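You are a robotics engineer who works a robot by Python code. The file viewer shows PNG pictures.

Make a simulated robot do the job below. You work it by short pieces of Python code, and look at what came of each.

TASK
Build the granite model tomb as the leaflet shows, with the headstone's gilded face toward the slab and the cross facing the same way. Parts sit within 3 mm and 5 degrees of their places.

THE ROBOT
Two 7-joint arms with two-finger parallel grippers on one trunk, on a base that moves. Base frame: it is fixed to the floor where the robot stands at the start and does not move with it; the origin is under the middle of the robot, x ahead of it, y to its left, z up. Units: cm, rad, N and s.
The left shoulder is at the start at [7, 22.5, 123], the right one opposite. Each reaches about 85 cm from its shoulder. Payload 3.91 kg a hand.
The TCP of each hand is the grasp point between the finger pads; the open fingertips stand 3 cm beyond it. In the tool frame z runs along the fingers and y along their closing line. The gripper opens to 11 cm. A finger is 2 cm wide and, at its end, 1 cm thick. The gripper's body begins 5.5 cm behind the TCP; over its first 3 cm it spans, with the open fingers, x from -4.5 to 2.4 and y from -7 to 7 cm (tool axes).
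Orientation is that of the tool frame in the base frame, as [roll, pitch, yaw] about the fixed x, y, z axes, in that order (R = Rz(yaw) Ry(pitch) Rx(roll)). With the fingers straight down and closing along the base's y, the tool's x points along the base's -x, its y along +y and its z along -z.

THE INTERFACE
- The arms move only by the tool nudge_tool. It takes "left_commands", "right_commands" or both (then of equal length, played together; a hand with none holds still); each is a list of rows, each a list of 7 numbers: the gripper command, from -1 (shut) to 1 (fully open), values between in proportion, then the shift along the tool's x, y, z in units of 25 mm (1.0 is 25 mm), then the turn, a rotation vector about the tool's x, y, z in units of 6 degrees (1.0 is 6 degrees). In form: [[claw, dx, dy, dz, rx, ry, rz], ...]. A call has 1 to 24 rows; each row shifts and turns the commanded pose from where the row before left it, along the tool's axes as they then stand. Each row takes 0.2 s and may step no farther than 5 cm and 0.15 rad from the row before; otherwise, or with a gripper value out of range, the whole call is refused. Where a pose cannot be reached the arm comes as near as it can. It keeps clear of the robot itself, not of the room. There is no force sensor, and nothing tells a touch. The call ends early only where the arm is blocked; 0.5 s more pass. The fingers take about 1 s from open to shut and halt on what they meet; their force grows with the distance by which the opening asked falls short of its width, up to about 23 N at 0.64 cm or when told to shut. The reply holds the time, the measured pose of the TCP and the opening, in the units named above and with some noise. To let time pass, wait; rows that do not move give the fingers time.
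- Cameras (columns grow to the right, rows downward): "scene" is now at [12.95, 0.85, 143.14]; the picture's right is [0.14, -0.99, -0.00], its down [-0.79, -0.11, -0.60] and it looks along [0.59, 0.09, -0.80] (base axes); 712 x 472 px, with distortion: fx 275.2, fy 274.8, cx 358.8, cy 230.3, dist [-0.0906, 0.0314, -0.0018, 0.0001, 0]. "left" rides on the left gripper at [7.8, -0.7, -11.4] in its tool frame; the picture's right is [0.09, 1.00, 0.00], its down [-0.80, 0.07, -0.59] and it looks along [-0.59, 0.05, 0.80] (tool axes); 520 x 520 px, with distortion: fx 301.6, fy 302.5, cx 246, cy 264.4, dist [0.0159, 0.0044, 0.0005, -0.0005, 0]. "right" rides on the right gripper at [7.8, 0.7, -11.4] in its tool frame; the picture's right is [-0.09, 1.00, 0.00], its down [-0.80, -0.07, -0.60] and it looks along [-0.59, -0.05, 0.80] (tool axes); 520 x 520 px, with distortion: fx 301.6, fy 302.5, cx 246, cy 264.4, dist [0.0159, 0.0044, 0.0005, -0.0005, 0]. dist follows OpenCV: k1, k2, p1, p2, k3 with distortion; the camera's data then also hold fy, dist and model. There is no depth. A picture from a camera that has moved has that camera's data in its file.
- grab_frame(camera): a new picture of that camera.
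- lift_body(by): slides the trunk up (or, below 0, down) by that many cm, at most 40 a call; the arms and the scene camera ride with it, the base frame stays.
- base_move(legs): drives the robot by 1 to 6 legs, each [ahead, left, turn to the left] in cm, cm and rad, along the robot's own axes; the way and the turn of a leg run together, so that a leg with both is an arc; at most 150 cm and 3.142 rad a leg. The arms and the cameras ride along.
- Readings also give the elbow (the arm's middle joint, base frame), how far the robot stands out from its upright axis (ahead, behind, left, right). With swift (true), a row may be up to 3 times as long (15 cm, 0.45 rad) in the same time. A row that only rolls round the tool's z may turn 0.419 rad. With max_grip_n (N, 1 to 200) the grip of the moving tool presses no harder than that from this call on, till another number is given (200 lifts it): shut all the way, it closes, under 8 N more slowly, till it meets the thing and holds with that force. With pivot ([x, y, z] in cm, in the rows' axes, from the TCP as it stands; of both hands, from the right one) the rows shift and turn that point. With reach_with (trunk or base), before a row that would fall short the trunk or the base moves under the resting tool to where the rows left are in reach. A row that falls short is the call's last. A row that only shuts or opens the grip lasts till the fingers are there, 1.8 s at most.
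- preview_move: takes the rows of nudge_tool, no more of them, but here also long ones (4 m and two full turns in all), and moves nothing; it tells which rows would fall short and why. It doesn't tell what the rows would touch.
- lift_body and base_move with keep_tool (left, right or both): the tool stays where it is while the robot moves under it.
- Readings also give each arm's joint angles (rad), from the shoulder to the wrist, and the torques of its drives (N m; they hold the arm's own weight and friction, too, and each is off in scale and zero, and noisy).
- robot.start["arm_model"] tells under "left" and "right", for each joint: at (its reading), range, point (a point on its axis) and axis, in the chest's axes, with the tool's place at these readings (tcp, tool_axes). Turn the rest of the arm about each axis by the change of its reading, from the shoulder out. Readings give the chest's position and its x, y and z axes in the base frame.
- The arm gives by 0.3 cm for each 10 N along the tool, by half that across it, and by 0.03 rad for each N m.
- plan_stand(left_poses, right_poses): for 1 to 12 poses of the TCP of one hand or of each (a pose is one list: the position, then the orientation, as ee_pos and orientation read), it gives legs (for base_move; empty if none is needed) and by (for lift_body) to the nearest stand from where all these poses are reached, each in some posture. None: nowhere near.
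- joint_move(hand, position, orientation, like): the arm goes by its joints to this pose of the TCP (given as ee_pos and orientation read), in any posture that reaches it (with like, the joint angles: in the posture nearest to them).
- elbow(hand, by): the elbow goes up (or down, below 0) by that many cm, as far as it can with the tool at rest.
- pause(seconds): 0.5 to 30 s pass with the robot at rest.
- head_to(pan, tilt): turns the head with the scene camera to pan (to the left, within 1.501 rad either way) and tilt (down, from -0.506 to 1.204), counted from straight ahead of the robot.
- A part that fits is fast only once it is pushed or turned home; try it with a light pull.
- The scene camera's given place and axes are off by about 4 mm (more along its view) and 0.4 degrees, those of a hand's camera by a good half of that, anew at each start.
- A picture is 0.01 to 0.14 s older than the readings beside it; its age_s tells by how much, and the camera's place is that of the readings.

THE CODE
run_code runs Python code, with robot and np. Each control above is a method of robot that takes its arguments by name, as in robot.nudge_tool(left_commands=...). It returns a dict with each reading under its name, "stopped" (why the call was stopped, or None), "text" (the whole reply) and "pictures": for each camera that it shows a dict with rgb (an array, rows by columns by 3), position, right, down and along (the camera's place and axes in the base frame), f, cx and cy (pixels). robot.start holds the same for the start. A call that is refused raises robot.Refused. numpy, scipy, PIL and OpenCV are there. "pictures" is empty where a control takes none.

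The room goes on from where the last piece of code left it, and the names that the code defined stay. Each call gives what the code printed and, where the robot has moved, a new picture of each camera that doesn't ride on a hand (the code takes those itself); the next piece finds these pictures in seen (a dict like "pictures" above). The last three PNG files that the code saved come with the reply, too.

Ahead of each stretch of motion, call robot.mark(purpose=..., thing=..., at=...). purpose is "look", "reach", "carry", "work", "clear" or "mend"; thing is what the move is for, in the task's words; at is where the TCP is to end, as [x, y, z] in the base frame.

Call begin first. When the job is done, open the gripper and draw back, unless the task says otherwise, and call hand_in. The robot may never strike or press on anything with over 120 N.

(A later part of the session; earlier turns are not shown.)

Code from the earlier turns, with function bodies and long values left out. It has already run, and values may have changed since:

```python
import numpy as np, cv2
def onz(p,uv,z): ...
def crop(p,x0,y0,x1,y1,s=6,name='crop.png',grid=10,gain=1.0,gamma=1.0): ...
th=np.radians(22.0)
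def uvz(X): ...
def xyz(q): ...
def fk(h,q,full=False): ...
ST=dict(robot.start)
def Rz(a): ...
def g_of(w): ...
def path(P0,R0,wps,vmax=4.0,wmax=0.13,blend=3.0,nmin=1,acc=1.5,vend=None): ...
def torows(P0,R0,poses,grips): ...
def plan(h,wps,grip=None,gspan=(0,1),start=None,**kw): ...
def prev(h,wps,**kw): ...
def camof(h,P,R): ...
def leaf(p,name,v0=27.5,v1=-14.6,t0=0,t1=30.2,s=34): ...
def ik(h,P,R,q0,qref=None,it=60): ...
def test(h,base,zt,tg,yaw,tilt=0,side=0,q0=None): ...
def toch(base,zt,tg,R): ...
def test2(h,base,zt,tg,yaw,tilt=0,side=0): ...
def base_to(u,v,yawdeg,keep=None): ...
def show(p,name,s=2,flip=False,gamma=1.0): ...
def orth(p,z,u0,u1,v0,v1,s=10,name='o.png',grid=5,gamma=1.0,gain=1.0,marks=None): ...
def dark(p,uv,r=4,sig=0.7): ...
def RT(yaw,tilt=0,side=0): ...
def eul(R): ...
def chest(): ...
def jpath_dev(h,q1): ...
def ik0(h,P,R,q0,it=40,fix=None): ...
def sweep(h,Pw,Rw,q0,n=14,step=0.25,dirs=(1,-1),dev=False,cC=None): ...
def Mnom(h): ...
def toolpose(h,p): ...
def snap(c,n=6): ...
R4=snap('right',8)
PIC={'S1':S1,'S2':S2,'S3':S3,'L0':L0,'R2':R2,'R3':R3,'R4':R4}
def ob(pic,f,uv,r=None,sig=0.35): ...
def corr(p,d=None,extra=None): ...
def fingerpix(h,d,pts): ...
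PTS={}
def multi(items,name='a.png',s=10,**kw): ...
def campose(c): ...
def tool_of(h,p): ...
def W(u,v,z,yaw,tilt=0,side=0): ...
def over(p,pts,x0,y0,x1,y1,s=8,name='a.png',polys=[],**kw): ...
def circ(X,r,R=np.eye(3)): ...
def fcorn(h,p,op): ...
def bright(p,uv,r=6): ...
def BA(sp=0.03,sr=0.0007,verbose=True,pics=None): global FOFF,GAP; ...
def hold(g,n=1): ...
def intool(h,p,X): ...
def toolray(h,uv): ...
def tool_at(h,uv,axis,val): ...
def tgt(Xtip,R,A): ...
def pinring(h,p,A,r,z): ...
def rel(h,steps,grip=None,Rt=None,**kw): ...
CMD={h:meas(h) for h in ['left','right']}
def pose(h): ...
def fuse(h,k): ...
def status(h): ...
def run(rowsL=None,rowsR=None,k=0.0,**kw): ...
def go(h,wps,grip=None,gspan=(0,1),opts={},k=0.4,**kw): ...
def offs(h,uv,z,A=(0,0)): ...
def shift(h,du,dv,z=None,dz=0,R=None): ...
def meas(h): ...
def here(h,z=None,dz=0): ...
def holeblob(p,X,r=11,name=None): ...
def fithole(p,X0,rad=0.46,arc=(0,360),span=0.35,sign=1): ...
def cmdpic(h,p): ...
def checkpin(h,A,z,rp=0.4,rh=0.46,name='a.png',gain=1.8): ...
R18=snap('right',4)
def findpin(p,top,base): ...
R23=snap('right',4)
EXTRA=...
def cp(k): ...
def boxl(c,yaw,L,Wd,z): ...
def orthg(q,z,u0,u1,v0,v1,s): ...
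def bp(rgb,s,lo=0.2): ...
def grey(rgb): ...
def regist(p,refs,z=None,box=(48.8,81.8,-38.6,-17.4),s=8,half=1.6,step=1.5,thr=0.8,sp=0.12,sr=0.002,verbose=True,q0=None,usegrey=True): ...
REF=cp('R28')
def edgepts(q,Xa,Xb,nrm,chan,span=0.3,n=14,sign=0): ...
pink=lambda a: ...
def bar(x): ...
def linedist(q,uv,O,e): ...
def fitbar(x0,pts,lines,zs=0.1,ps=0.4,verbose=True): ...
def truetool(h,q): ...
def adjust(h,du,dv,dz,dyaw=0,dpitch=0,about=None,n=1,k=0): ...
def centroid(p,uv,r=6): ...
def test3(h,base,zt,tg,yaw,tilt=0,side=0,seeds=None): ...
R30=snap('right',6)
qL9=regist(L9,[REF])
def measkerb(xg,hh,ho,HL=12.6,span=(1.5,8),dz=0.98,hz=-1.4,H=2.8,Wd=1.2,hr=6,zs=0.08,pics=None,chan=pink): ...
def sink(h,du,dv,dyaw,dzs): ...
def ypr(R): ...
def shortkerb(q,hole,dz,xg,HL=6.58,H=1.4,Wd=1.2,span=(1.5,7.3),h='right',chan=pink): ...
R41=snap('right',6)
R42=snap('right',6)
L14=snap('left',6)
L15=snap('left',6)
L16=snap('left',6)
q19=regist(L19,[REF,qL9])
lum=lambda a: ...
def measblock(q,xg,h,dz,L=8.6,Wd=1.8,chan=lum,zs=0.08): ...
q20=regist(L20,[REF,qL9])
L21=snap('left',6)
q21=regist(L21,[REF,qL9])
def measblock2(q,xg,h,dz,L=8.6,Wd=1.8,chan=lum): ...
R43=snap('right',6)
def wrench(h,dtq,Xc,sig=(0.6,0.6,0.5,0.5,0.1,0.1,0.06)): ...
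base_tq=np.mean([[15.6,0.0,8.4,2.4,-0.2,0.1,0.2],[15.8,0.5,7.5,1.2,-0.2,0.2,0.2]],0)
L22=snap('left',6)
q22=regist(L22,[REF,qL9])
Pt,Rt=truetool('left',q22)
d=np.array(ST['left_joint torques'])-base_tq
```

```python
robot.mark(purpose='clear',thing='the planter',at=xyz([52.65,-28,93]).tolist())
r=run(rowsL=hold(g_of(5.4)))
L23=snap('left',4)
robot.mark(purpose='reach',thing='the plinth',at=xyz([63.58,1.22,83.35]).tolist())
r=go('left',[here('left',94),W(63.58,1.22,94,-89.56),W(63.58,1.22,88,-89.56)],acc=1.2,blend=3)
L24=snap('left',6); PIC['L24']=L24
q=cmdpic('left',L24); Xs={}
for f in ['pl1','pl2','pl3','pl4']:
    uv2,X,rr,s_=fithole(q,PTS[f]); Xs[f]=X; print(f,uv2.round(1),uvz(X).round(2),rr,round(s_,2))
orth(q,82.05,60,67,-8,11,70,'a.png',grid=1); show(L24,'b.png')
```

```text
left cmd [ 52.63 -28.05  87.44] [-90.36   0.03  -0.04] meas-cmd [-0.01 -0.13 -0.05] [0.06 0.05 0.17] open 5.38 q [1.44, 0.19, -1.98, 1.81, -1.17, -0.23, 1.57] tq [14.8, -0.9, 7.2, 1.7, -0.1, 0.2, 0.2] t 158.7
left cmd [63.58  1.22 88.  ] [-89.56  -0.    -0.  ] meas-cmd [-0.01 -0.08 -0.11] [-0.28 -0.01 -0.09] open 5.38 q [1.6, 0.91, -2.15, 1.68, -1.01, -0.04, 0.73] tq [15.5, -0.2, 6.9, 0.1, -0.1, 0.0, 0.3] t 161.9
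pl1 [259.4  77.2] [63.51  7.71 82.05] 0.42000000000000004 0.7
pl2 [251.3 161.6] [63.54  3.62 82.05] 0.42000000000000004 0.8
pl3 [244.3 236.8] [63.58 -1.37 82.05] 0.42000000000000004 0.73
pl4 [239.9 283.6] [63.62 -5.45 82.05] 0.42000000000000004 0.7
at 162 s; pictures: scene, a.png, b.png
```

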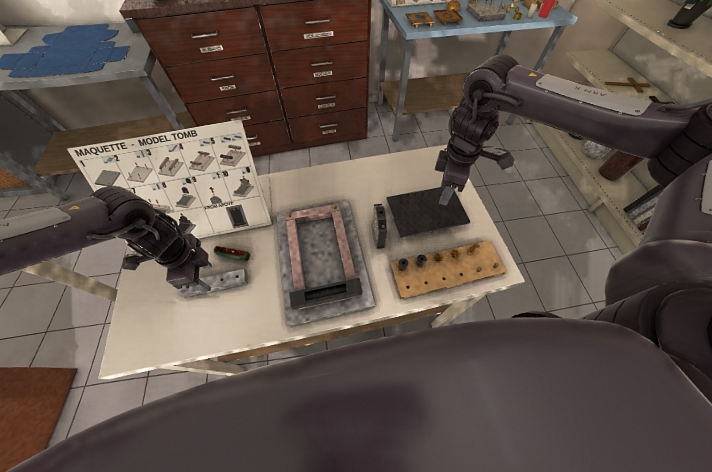

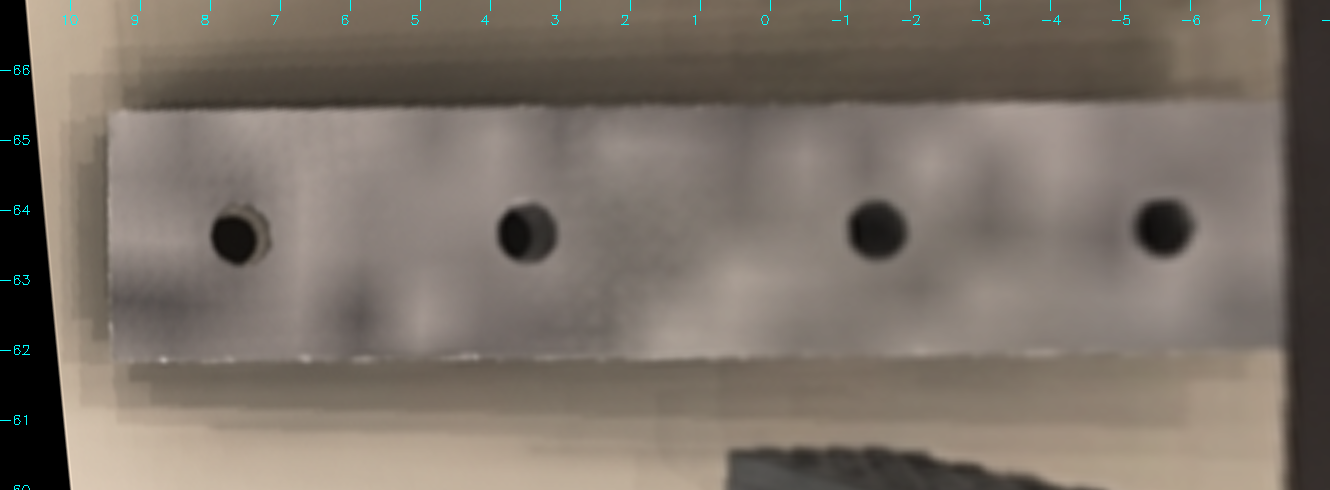

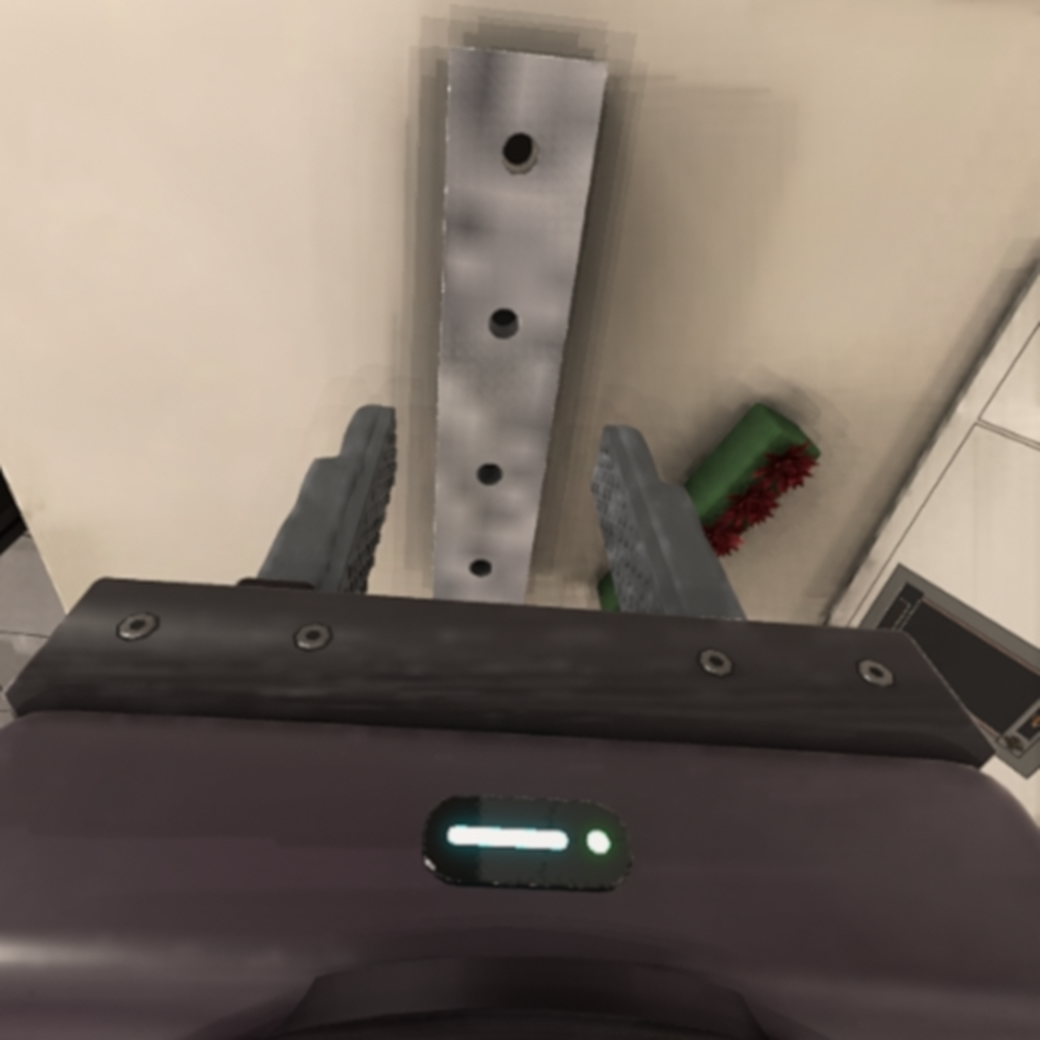

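```python
r=go('left',[W(63.57,1.16,83.35,-89.53)],acc=1.2,k=0.3)
r=run(rowsL=hold(-1))
assert 3.2<ST['left_opening']<3.8
robot.mark(purpose='carry',thing='the plinth',at=xyz([77.95,-28.13,87.8]).tolist())
r=go('left',[here('left',91.8),W(77.96,-28.13,91.8,-90.55),W(77.96,-28.13,89.3,-90.55)],acc=1.0,vmax=3.5,blend=2.5,k=0.3)
L25=snap('left',8); show(L25,'b.png')
q25=regist(L25,[REF,qL9]); Pt,Rt=truetool('left',q25); print('tool',uvz(Pt).round(2),ypr(Rt),'err',uvz(Pt-CMD['left'][0]).round(2))
multi([(L25,265,87,22,22),(L25,256,190,22,22),(L25,246,280,22,22)],'a.png',s=11,grid=5,gain=1.5)
```

```text
left cmd [63.57  1.16 83.35] [-89.53  -0.    -0.  ] meas-cmd [-0.08  0.07 -0.02] [ 0.23 -0.18 -0.02] open 5.38 q [1.48, 0.85, -2.15, 1.58, -0.92, -0.06, 0.71] tq [15.9, 1.4, 6.4, 1.0, -0.0, 0.0, 0.2] t 162.9
left cmd [63.55  1.18 83.34] [-89.46  -0.05  -0.01] meas-cmd [-0.05  0.01  0.06] [ 0.19 -0.14 -0.01] open 3.6 q [1.48, 0.85, -2.15, 1.58, -0.92, -0.06, 0.71] tq [15.1, 1.6, 5.9, 0.5, -0.0, 0.2, 0.2] t 164.2
left cmd [ 77.96 -28.13  89.3 ] [-90.55  -0.    -0.  ] meas-cmd [ 0.08  0.06 -0.13] [-0.19  0.    0.14] open 3.6 q [1.44, -0.2, -2.08, 0.56, -1.18, 0.32, 0.82] tq [22.6, -1.6, 2.8, -2.3, -0.2, 0.2, 0.2] t 168.6
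left n 42 med px 0.21 moved [0.06 0.2  0.04] [ 0.03 -0.03  0.09]
tool [ 78.09 -27.84  89.28] [-90.77  -0.02   0.2 ] err [0.1  0.27 0.02]
at 169 s; pictures: scene, b.png, a.png
```

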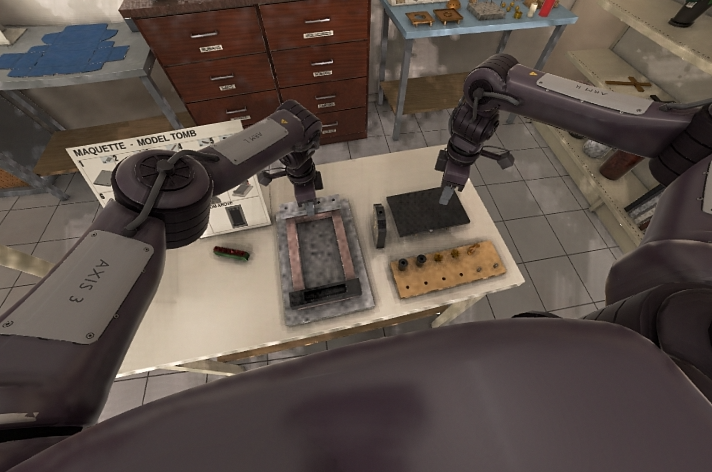

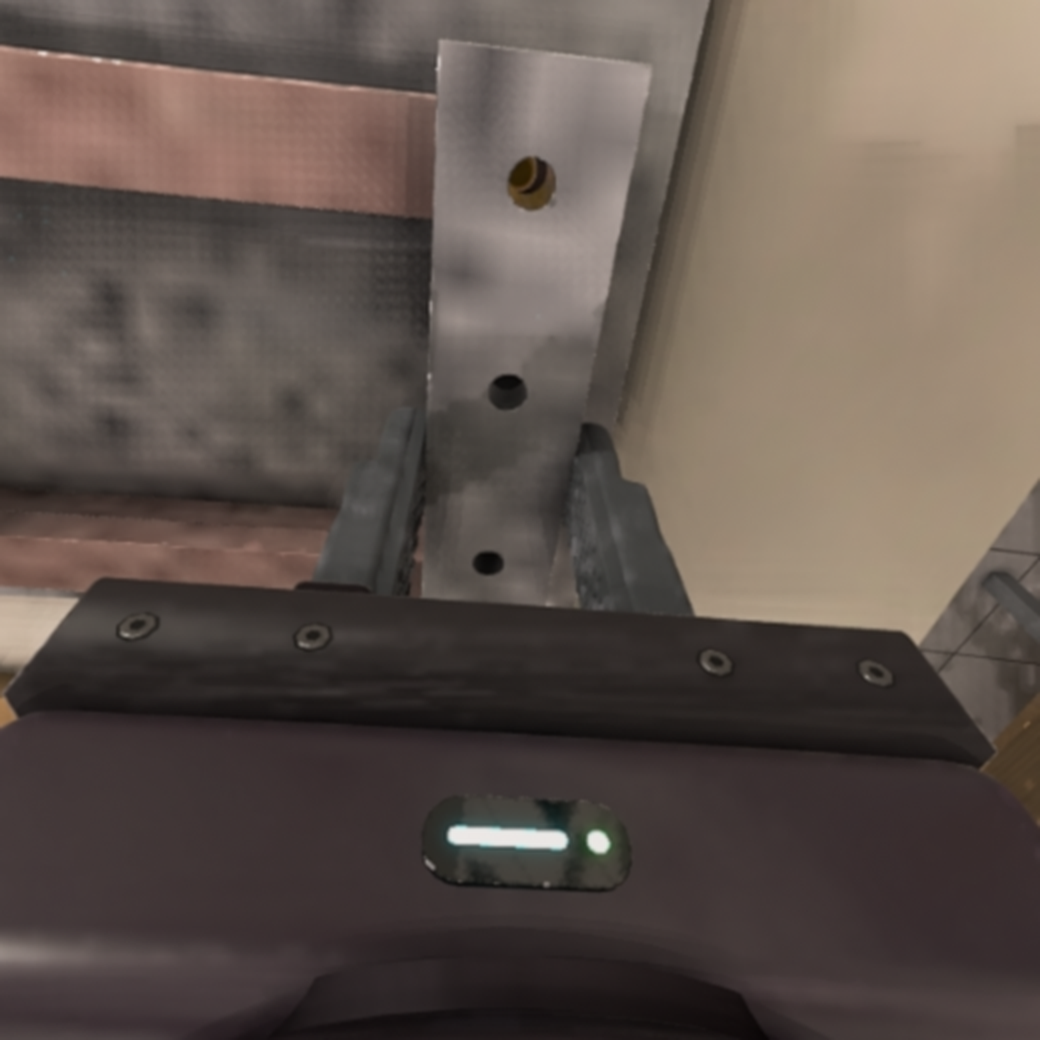

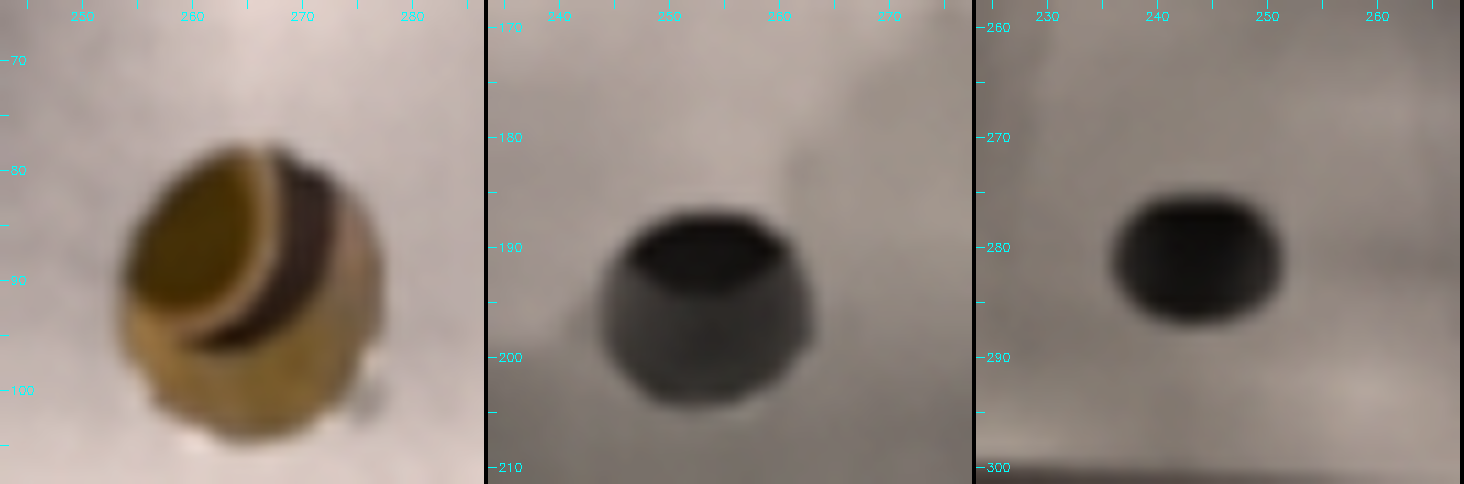

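```python
def plinthfit(q,hs,dz=1.3):
    Pt,Rt=truetool('left',q); x0=np.array([*uvz(Pt)[:2],Pt[2]-dz,89.4,0])
    x=fitbar(x0,[(q,(l,0,0),uv,0.3) for l,uv in zip((6.59,2.5,-2.5),hs)],[],zs=0.15,ps=0.4)
    O,B=bar(x); a,b=uvz(O+B@[-6.59,0,-2.2]),uvz(O+B@[6.59,0,-2.2]); print('holes',a.round(2),b.round(2)); return a,b
HS=[(265.3,91.3),(253.4,195.6),(243.7,281.0)]
a,b=plinthfit(q25,HS); print('pin',uvz(onz(q25,(258.7,84.2),85.37)).round(2))
q41=regist(R41,[REF]); 
multi([(R41,234,65,12,12),(R41,250,233,12,12)],'a.png',s=16,grid=5)
print(uvz(onz(q41,[(234,65.5),(250,234.5)],85.37)).round(2))
```

```text
bar [ 78.093 -27.961  87.937  88.938   0.14 ] sd [0.011 0.014 0.035 0.126 0.351] res [[-0.1, 0.1], [0.1, -0.4], [-0.1, 0.3], [-0.3, 0.3]]
holes [ 77.97 -34.54  85.72] [ 78.22 -21.37  85.75]
pin [[ 78.06 -21.4   85.37]]
right n 44 med px 0.19 moved [-0.09 -0.31 -0.04] [ 0.06  0.05 -0.02]
[[ 77.91 -34.65  85.37]
 [ 78.05 -21.57  85.37]]
at 169 s; pictures: a.png
```

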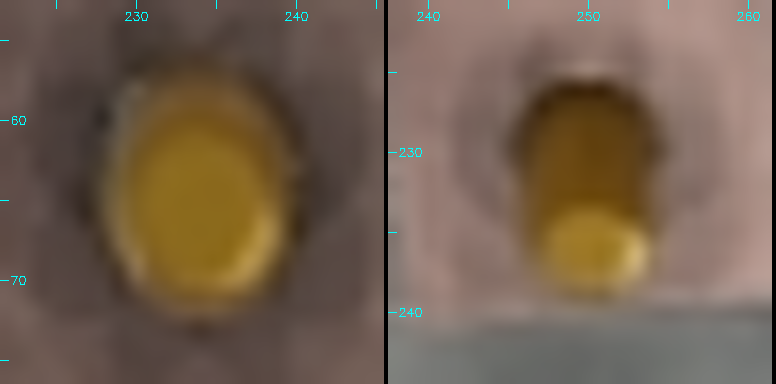

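```python
base_tq=np.array(ST['left_joint torques'])
r=sink('left',-0.10,-0.07,0.4,(0.02,0.1,0.3,0.5,0.7,0.9))
L26=snap('left',6); q26=regist(L26,[REF,qL9]); Pt,Rt=truetool('left',q26); print('tool',uvz(Pt).round(2),ypr(Rt),'err',uvz(Pt-CMD['left'][0]).round(2))
wrench('left',np.array(ST['left_joint torques'])-base_tq,xyz((78,-28,85)))
multi([(L26,265,87,22,22),(L26,256,190,22,22),(L26,246,280,22,22)],'a.png',s=11,grid=5,gain=1.5)
```

```text
left cmd [ 77.89 -28.18  88.36] [-90.21  -0.     0.04] meas-cmd [ 0.04 -0.08  0.13] [-0.06 -0.02  0.17] open 3.6 q [1.42, -0.22, -2.09, 0.53, -1.18, 0.33, 0.83] tq [23.8, -2.0, 4.1, -3.6, -0.1, 0.4, 0.2] t 171.0
left n 36 med px 0.19 moved [0.01 0.19 0.09] [ 0.03 -0.03  0.06]
tool [ 77.98 -28.13  88.59] [-90.28  -0.     0.28] err [0.09 0.05 0.23]
F(uvz) on the hand [ 0.4  0.9 -3.5] chi2 [10.1] J5 axis [-0.7  -0.64 -0.32]
at 171 s; pictures: scene, a.png
```

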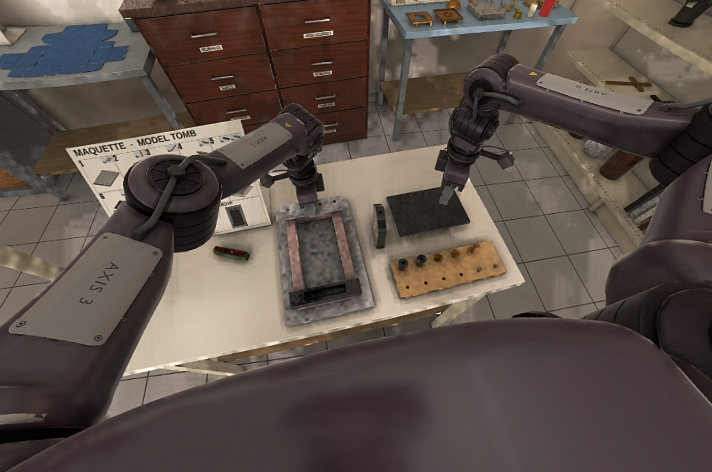

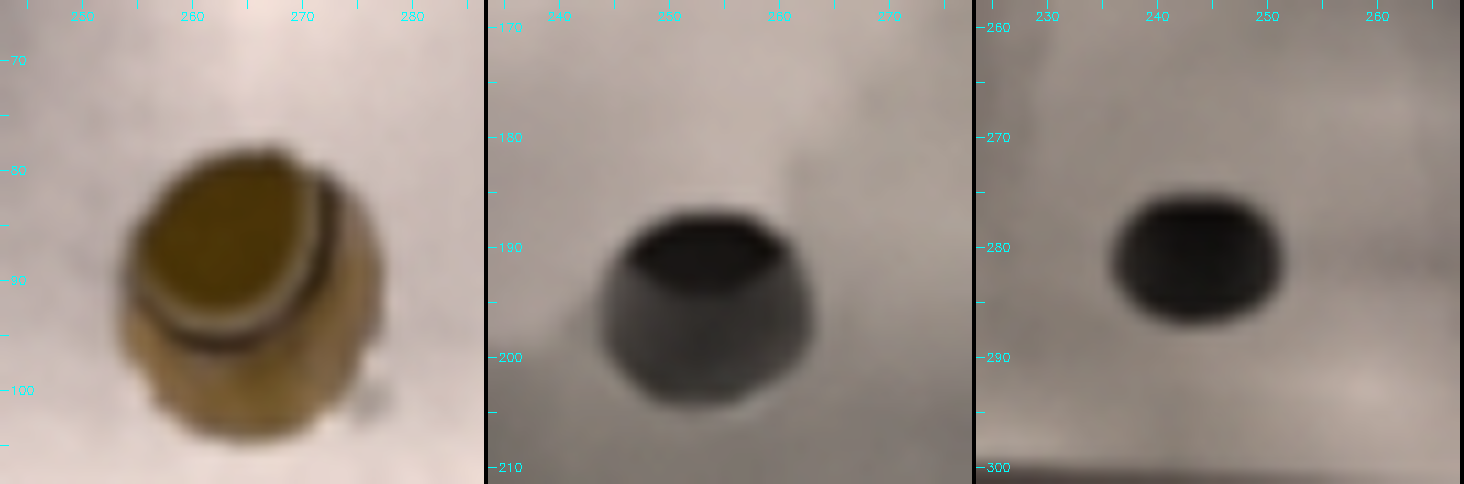

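```python
base_tq=(base_tq+np.array(ST['left_joint torques']))/2
r=sink('left',-0.01,0.06,-0.05,(0.15,0.35,0.6,0.85,1.1))
L27=snap('left',6); q27=regist(L27,[REF,qL9]); Pt,Rt=truetool('left',q27); print('tool',uvz(Pt).round(2),ypr(Rt),'err',uvz(Pt-CMD['left'][0]).round(2))
wrench('left',np.array(ST['left_joint torques'])-base_tq,xyz((78,-28,85)))
multi([(L27,265,87,22,22),(L27,256,190,22,22),(L27,246,280,22,22)],'a.png',s=11,grid=5,gain=1.5)
a,b=plinthfit(q27,HS)
```

```text
left cmd [ 77.88 -28.12  87.26] [-90.26  -0.     0.04] meas-cmd [ 0.02 -0.15  0.54] [ 0.06 -0.09 -0.04] open 3.6 q [1.39, -0.25, -2.12, 0.47, -1.16, 0.35, 0.81] tq [17.6, -2.3, 2.0, -2.3, -0.1, 0.2, 0.2] t 172.5
few matches 0
tool [ 78.   -28.29  87.82] [-90.18  -0.08   0.01] err [ 0.13 -0.16  0.56]
F(uvz) on the hand [-0.7 -0.1 11. ] chi2 [5.8] J5 axis [-0.68 -0.64 -0.35]
bar [ 78.01  -28.407  86.484  89.537   0.085] sd [0.011 0.014 0.034 0.125 0.343] res [[-0.0, 0.1], [0.1, -0.2], [-0.1, 0.2], [-0.2, 0.2]]
holes [ 77.96 -34.99  84.27] [ 78.06 -21.81  84.29]
at 173 s; pictures: scene, a.png
```

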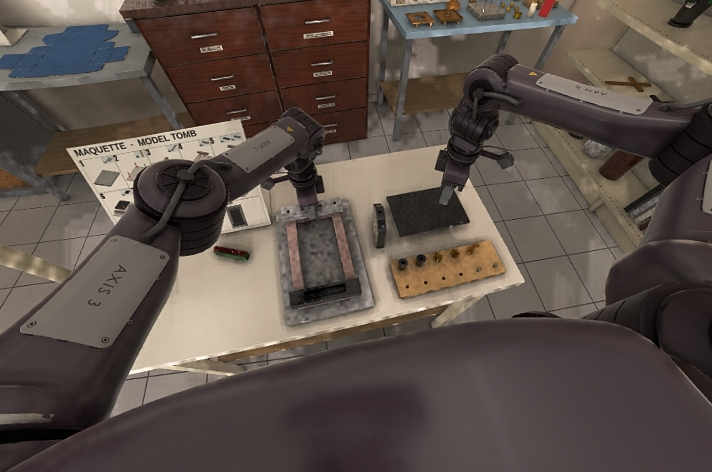

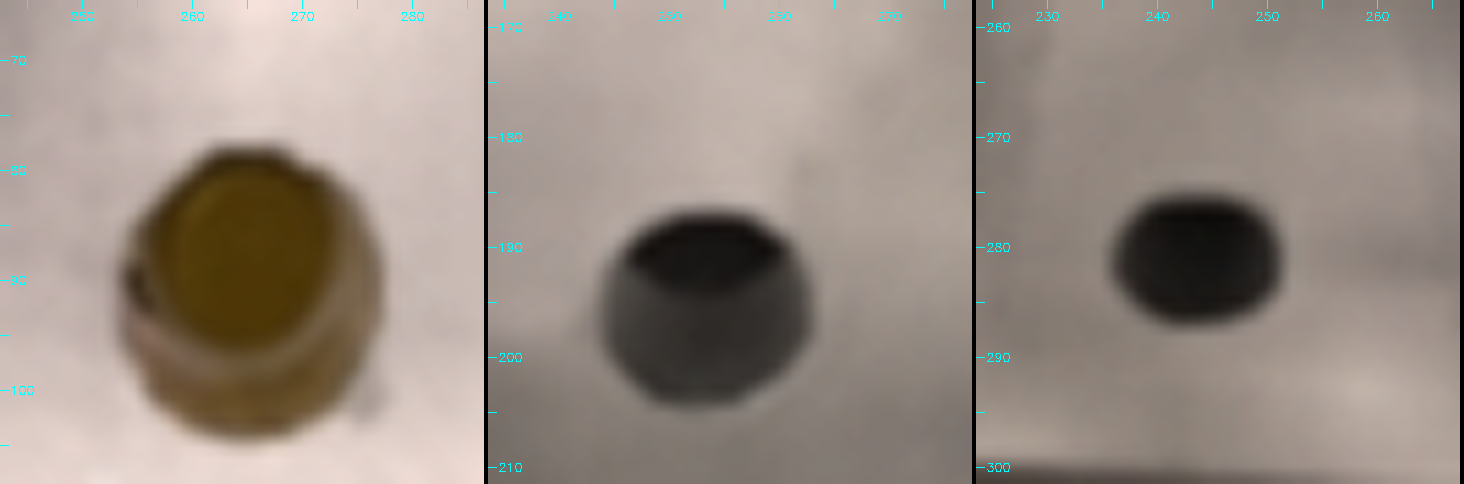

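```python
multi([(R18,50,275,50,45),(R23,45,235,45,85)],'a.png',s=7,gamma=0.5,grid=10)
multi([(R43,63,132,14,14),(R43,227,288,14,14),(R43,335,232,14,14),(R30,273,197,14,14),(R30,419,186,14,14)],'b.png',s=10,gamma=0.6,grid=5)
crop(R4,0,20,110,175,7,'c.png',gamma=0.5);
```

```text
at 173 s; pictures: a.png, b.png, c.png
```

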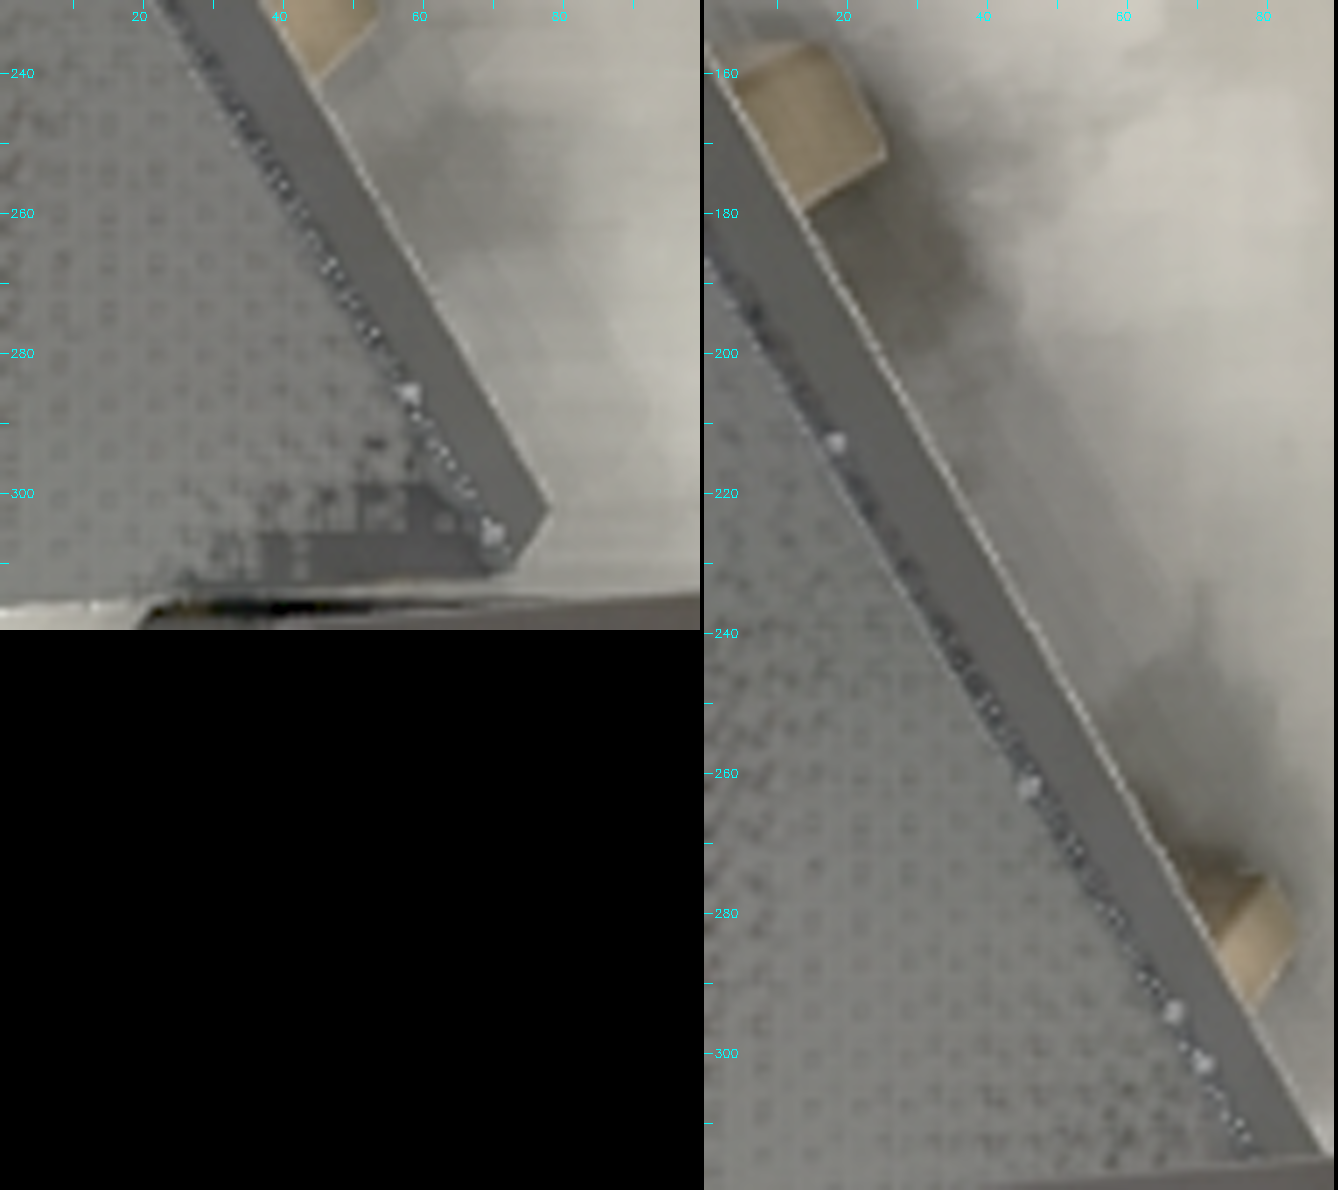

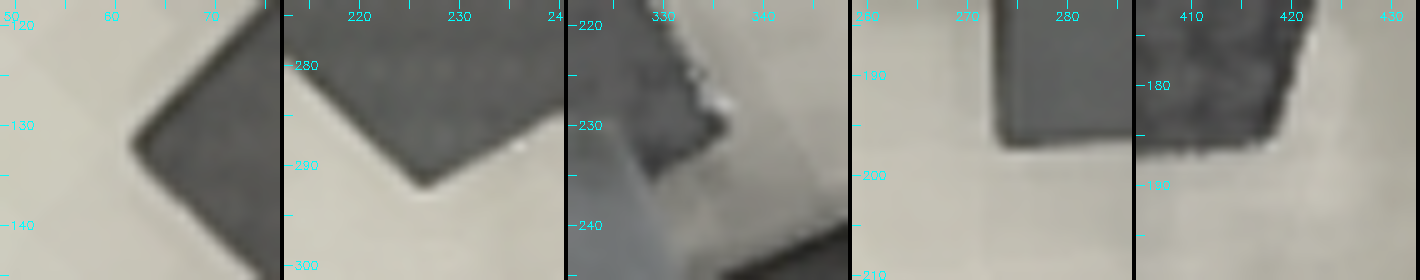

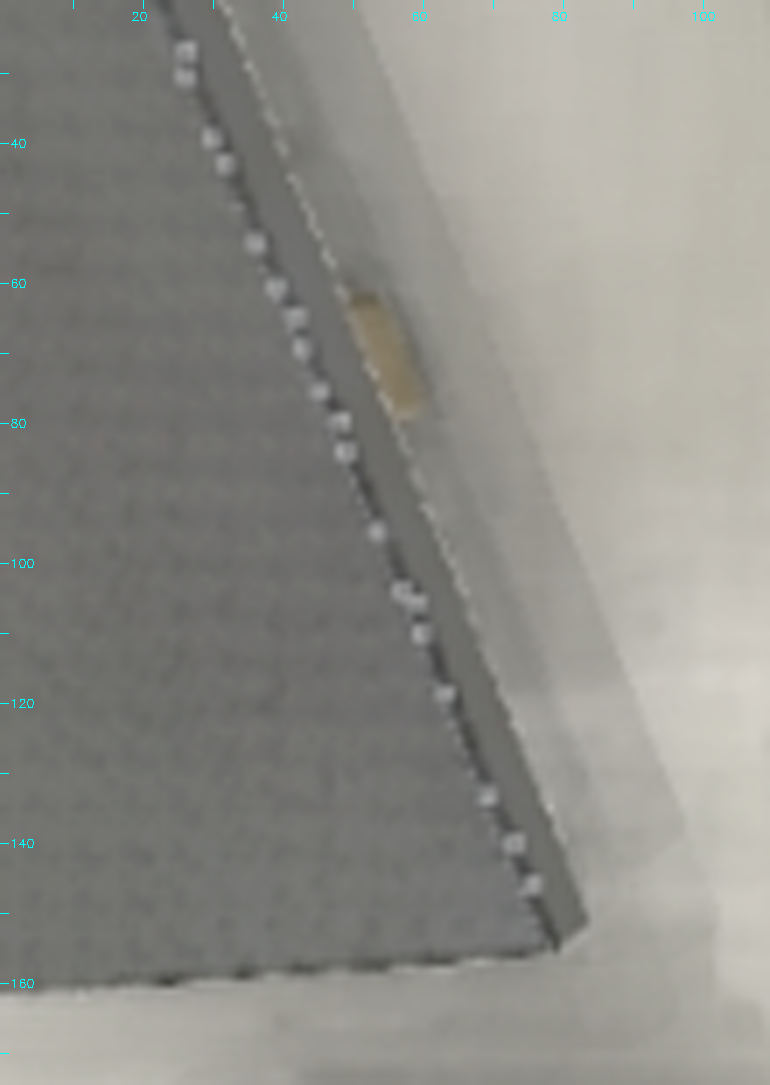

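```python
PIC['R43']=R43
ob('R43','sl2',(61.8,131.9),None,.6); ob('R43','sl1',(226.5,292.4),None,.6); ob('R43','sl4',(336.8,230.5),None,.8); ob('R30','sl1',(273,197.6),None,.6); ob('R30','sl4',(418.8,185.8),None,.6)
ob('R4','sl4',(79.7,155.5),None,.6); ob('R18','sl4',(73.3,310.8),None,.8)
ob('R4','sl4b',(83.4,151),None,.6); ob('R18','sl4b',(78.4,302),None,.6)
for f,uv in [('p3b',(454,43)),('p2b',(468.5,104.5)),('p1b',(480.5,154.5)),('v2',(419.5,158)),('v1',(436.5,204.5))]:
    pass
for f in ['p3b','p2b','p1b','v1','v2']:
    uv,X,rr,s_=fithole(R43,PTS[f],rad=0.44); ob('R43',f,uv); print(f,uv.round(1),rr,round(s_,2))
for k in ['R30']:
    for f in ['kLf_r','hs','v1']:
        uv,X,rr,s_=fithole(PIC[k],PTS[f],rad=0.44); ob(k,f,uv); print(k,f,uv.round(1),rr,round(s_,2))
EXTRA+=[lambda Q:[(Q[a][2]-Q['sl1'][2])/0.03 for a in('sl2','sl3','sl4')],lambda Q:(Q['sl4'][:2]-Q['sl4b'][:2])/0.06]
BA(sp=0.1,sr=0.0012,verbose=['sl1','sl2','sl3','sl4','sl4b','NL','NR','FL','FR','hs','v1','v2'],pics=['R43','R30','R4','R18'])
```

```text
p3b [453.6  43.1] 0.44 0.96
p2b [468.2 104.6] 0.44 0.91
p1b [480.4 154.8] 0.42 0.92
v1 [436.1 204.7] 0.4 0.75
v2 [419.2 158.4] 0.42 0.87
R30 kLf_r [137.7  47.5] 0.44 0.62
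R30 hs [399.1 282. ] 0.4 0.86
R30 v1 [510.3 203.1] 0.4 0.76
scene [ 0.305 -0.138  0.203] [-0.21   0.2    0.406] sd [0.171 0.17  0.125] [0.121 0.112 0.078]
left [-0.069 -0.051 -0.132] [ 0.234 -0.093 -0.111] sd [0.055 0.067 0.079] [0.185 0.121 0.078]
right [ 0.026 -0.129 -0.062] [-0.192  0.24   0.201] sd [0.043 0.05  0.072] [0.096 0.073 0.059]
w 0.968 off [ 0.005  0.011  0.015 -0.002 -0.009 -0.014] gap 0.118 cost 48.7 n 274
  NL [ 52.75 -21.35  81.45] [0.06 0.06 0.09]
  NR [ 52.69 -34.56  81.45] [0.05 0.06 0.09]
  FL [ 78.04 -21.53  81.46] [0.07 0.08 0.09]
  FR [ 77.9  -34.69  81.45] [0.06 0.06 0.09]
  hs [ 68.6  -45.34  91.45] [0.06 0.07 0.1 ]
  v1 [ 56.45 -48.44  84.83] [0.05 0.05 0.09]
  v2 [ 56.41 -53.45  84.84] [0.05 0.05 0.09]
  sl1 [ 78.62 -50.45  83.58] [0.07 0.08 0.1 ]
  sl2 [ 78.47 -71.71  83.58] [0.09 0.07 0.11]
  sl3 [ 64.66 -71.58  83.58] [0.08 0.09 0.11]
  sl4 [ 64.76 -50.42  83.58] [0.05 0.06 0.1 ]
  sl4b [ 64.79 -50.46  82.64] [0.06 0.08 0.12]
R18 rms 0.15 max 0.30 [-0.06  0.1  -0.04] [-0.03 -0.02 -0.  ]
R30 rms 0.23 max 0.57 [ 0.05 -0.02  0.01] [ 0.    0.01 -0.  ]
R4 rms 0.22 max 0.58 [ 0.02 -0.07  0.01] [ 0.02 -0.    0.05]
R43 rms 0.08 max 0.18 [ 0.03 -0.07  0.01] [ 0.01  0.01 -0.02]
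Fright11.0 rms 0.14 max 0.28 [-0.   -0.01 -0.01] []
Fleft10.99 rms 0.30 max 0.65 [0.01 0.01 0.01] []
Fright2.56 rms 0.10 max 0.19 [-0.   -0.01 -0.01] []
Fleft4.56 rms 0.25 max 0.49 [0.01 0.01 0.01] []
at 173 s; pictures: none, as the robot has not moved
```

```python
SLC=np.array([71.63,-61.04]); SLW=6.925; TILT=4.0
def slabposes(c,yaw,zb,gap):
    """c: slab centre (u,v); yaw: direction from left hand to right hand; zb: slab bottom; gap: finger face to slab edge"""
    out={}
    for h,yw in(('left',yaw),('right',yaw+180)):
        R=RT(yw,TILT); n=xyz([np.cos(np.radians(yw)),np.sin(np.radians(yw)),0])
        Xc=xyz([c[0],c[1],zb])-n*(SLW+gap)       # contact: the fingertips' inner corner
        out[h]=(Xc-R@np.array([-1.0,0,2.9]),R)
    return out
def testP(h,base,zt,P,R,q0):
    Pc,Rc_,c,Rb=toch(base,zt,uvz(P),Rz(-th)@R); q,e,m,el=ik(h,Pc,Rc_,q0,it=30); return q,e,m,Rb@el+c
base=(19.3,-58,7); ql=[1.3,0,-1.8,1.1,-1.2,-0.1,2.5]; qr=[1.3,0,-2,0.7,-1.1,0.2,-0.7]
for a in np.linspace(0,1,7):
    c_=SLC+a*np.array([-6.3,2.0]); ps=slabposes(c_,-90*a,82.63,0)
    ql,e,m,el=testP('left',base,130,*ps['left'],ql); qr,e2,m2,el2=testP('right',base,130,*ps['right'],qr)
    print(round(a,2),ql.round(2),round(e,1),round(m,2),el.round(0),'|',qr.round(2),round(e2,1),round(m2,2),el2.round(0))
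print({h:uvz(v[0]).round(2) for h,v in slabposes(SLC,-0.34,82.63,0).items()})
```

```text
0.0 [ 1.21 -0.07 -1.73  1.16 -1.27 -0.34  2.66] 0.0 0.19 [ 51. -35. 119.] | [ 1.37 -0.04 -2.17  0.53 -1.12  0.43 -0.74] 0.0 0.34 [ 57. -73. 123.]
0.17 [ 1.26  0.02 -1.8   1.3  -1.22 -0.28  2.45] 0.0 0.25 [ 52. -32. 121.] | [ 1.37  0.13 -1.99  0.74 -1.16  0.25 -0.5 ] 0.0 0.31 [ 58. -78. 124.]
0.33 [ 1.31  0.1  -1.86  1.39 -1.16 -0.24  2.2 ] 0.0 0.3 [ 52. -30. 122.] | [ 1.38  0.27 -1.94  0.96 -1.14  0.16 -0.19] 0.0 0.33 [ 58. -82. 124.]
0.5 [ 1.34  0.16 -1.89  1.43 -1.12 -0.2   1.92] 0.0 0.34 [ 52. -28. 123.] | [ 1.38  0.4  -1.92  1.15 -1.11  0.08  0.13] 0.0 0.35 [ 58. -86. 124.]
0.67 [ 1.36  0.2  -1.91  1.43 -1.1  -0.16  1.63] 0.0 0.37 [ 52. -27. 123.] | [ 1.37  0.5  -1.89  1.33 -1.1  -0.01  0.44] 0.0 0.37 [ 57. -89. 124.]
0.83 [ 1.37  0.21 -1.92  1.4  -1.09 -0.11  1.33] 0.0 0.38 [ 52. -27. 123.] | [ 1.35  0.59 -1.87  1.49 -1.09 -0.09  0.75] 0.0 0.38 [ 56. -91. 124.]
1.0 [ 1.38  0.21 -1.93  1.35 -1.09 -0.06  1.03] 0.0 0.38 [ 52. -27. 124.] | [ 1.33  0.65 -1.86  1.63 -1.08 -0.18  1.07] 0.0 0.38 [ 55. -93. 124.]
{'left': array([ 63.51, -60.99,  85.45]), 'right': array([ 79.75, -61.09,  85.45])}
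at 173 s; pictures: none, as the robot has not moved
```

```python
robot.mark(purpose='clear',thing='the plinth',at=xyz([78,-28,93]).tolist())
r=run(rowsL=hold(g_of(5.4)))
robot.mark(purpose='reach',thing='the slab',at=xyz([63.0,-61,85.45]).tolist())
rl_=plan('left',[here('left',94),W(61.0,-36.5,95,-5.5,TILT)],acc=1.2,grip=g_of(8),gspan=(0.3,1),blend=3)
rr_=plan('right',[W(80.6,-61,94,179.7,TILT)],acc=1.2,grip=g_of(8))
print(len(rl_),len(rr_),robot.preview_move(left_commands=rl_)['text'],robot.preview_move(right_commands=rr_)['text'])
r=run(rowsL=rl_,rowsR=rr_,k=0.4)
L28=snap('left',6); R44=snap('right',6); PIC.update(L28=L28,R44=R44)
show(L28,'a.png',gamma=0.8); show(R44,'b.png',gamma=0.8)
```

```text
left cmd [ 77.88 -28.12  87.26] [-90.26  -0.     0.04] meas-cmd [-0.12 -0.18  0.08] [-0.09 -0.08  0.09] open 5.37 q [1.38, -0.25, -2.13, 0.46, -1.16, 0.35, 0.81] tq [21.1, -1.7, 2.1, -3.0, -0.2, 0.2, 0.2] t 173.5
16 19 every row is in reach every row is in reach
left cmd [ 61.  -36.5  95. ] [-5.5   3.98 -0.38] meas-cmd [-0.   -0.22 -0.04] [ 0.2  -0.09  0.07] open 7.97 q [1.52, -0.04, -1.79, 1.47, -1.33, -0.11, 2.96] tq [16.2, -0.6, 7.7, 0.2, -0.1, 0.2, 0.2] t 178.9
right cmd [ 80.6 -61.   94. ] [179.7   -4.     0.02] meas-cmd [-0.   -0.16 -0.13] [0.05 0.22 0.03] open 7.97 q [1.63, 0.46, -2.26, 0.82, -1.16, 0.5, -1.11] tq [21.8, -0.5, 4.2, -2.0, -0.1, 0.1, 0.0] t 178.9
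at 179 s; pictures: scene, a.png, b.png
```

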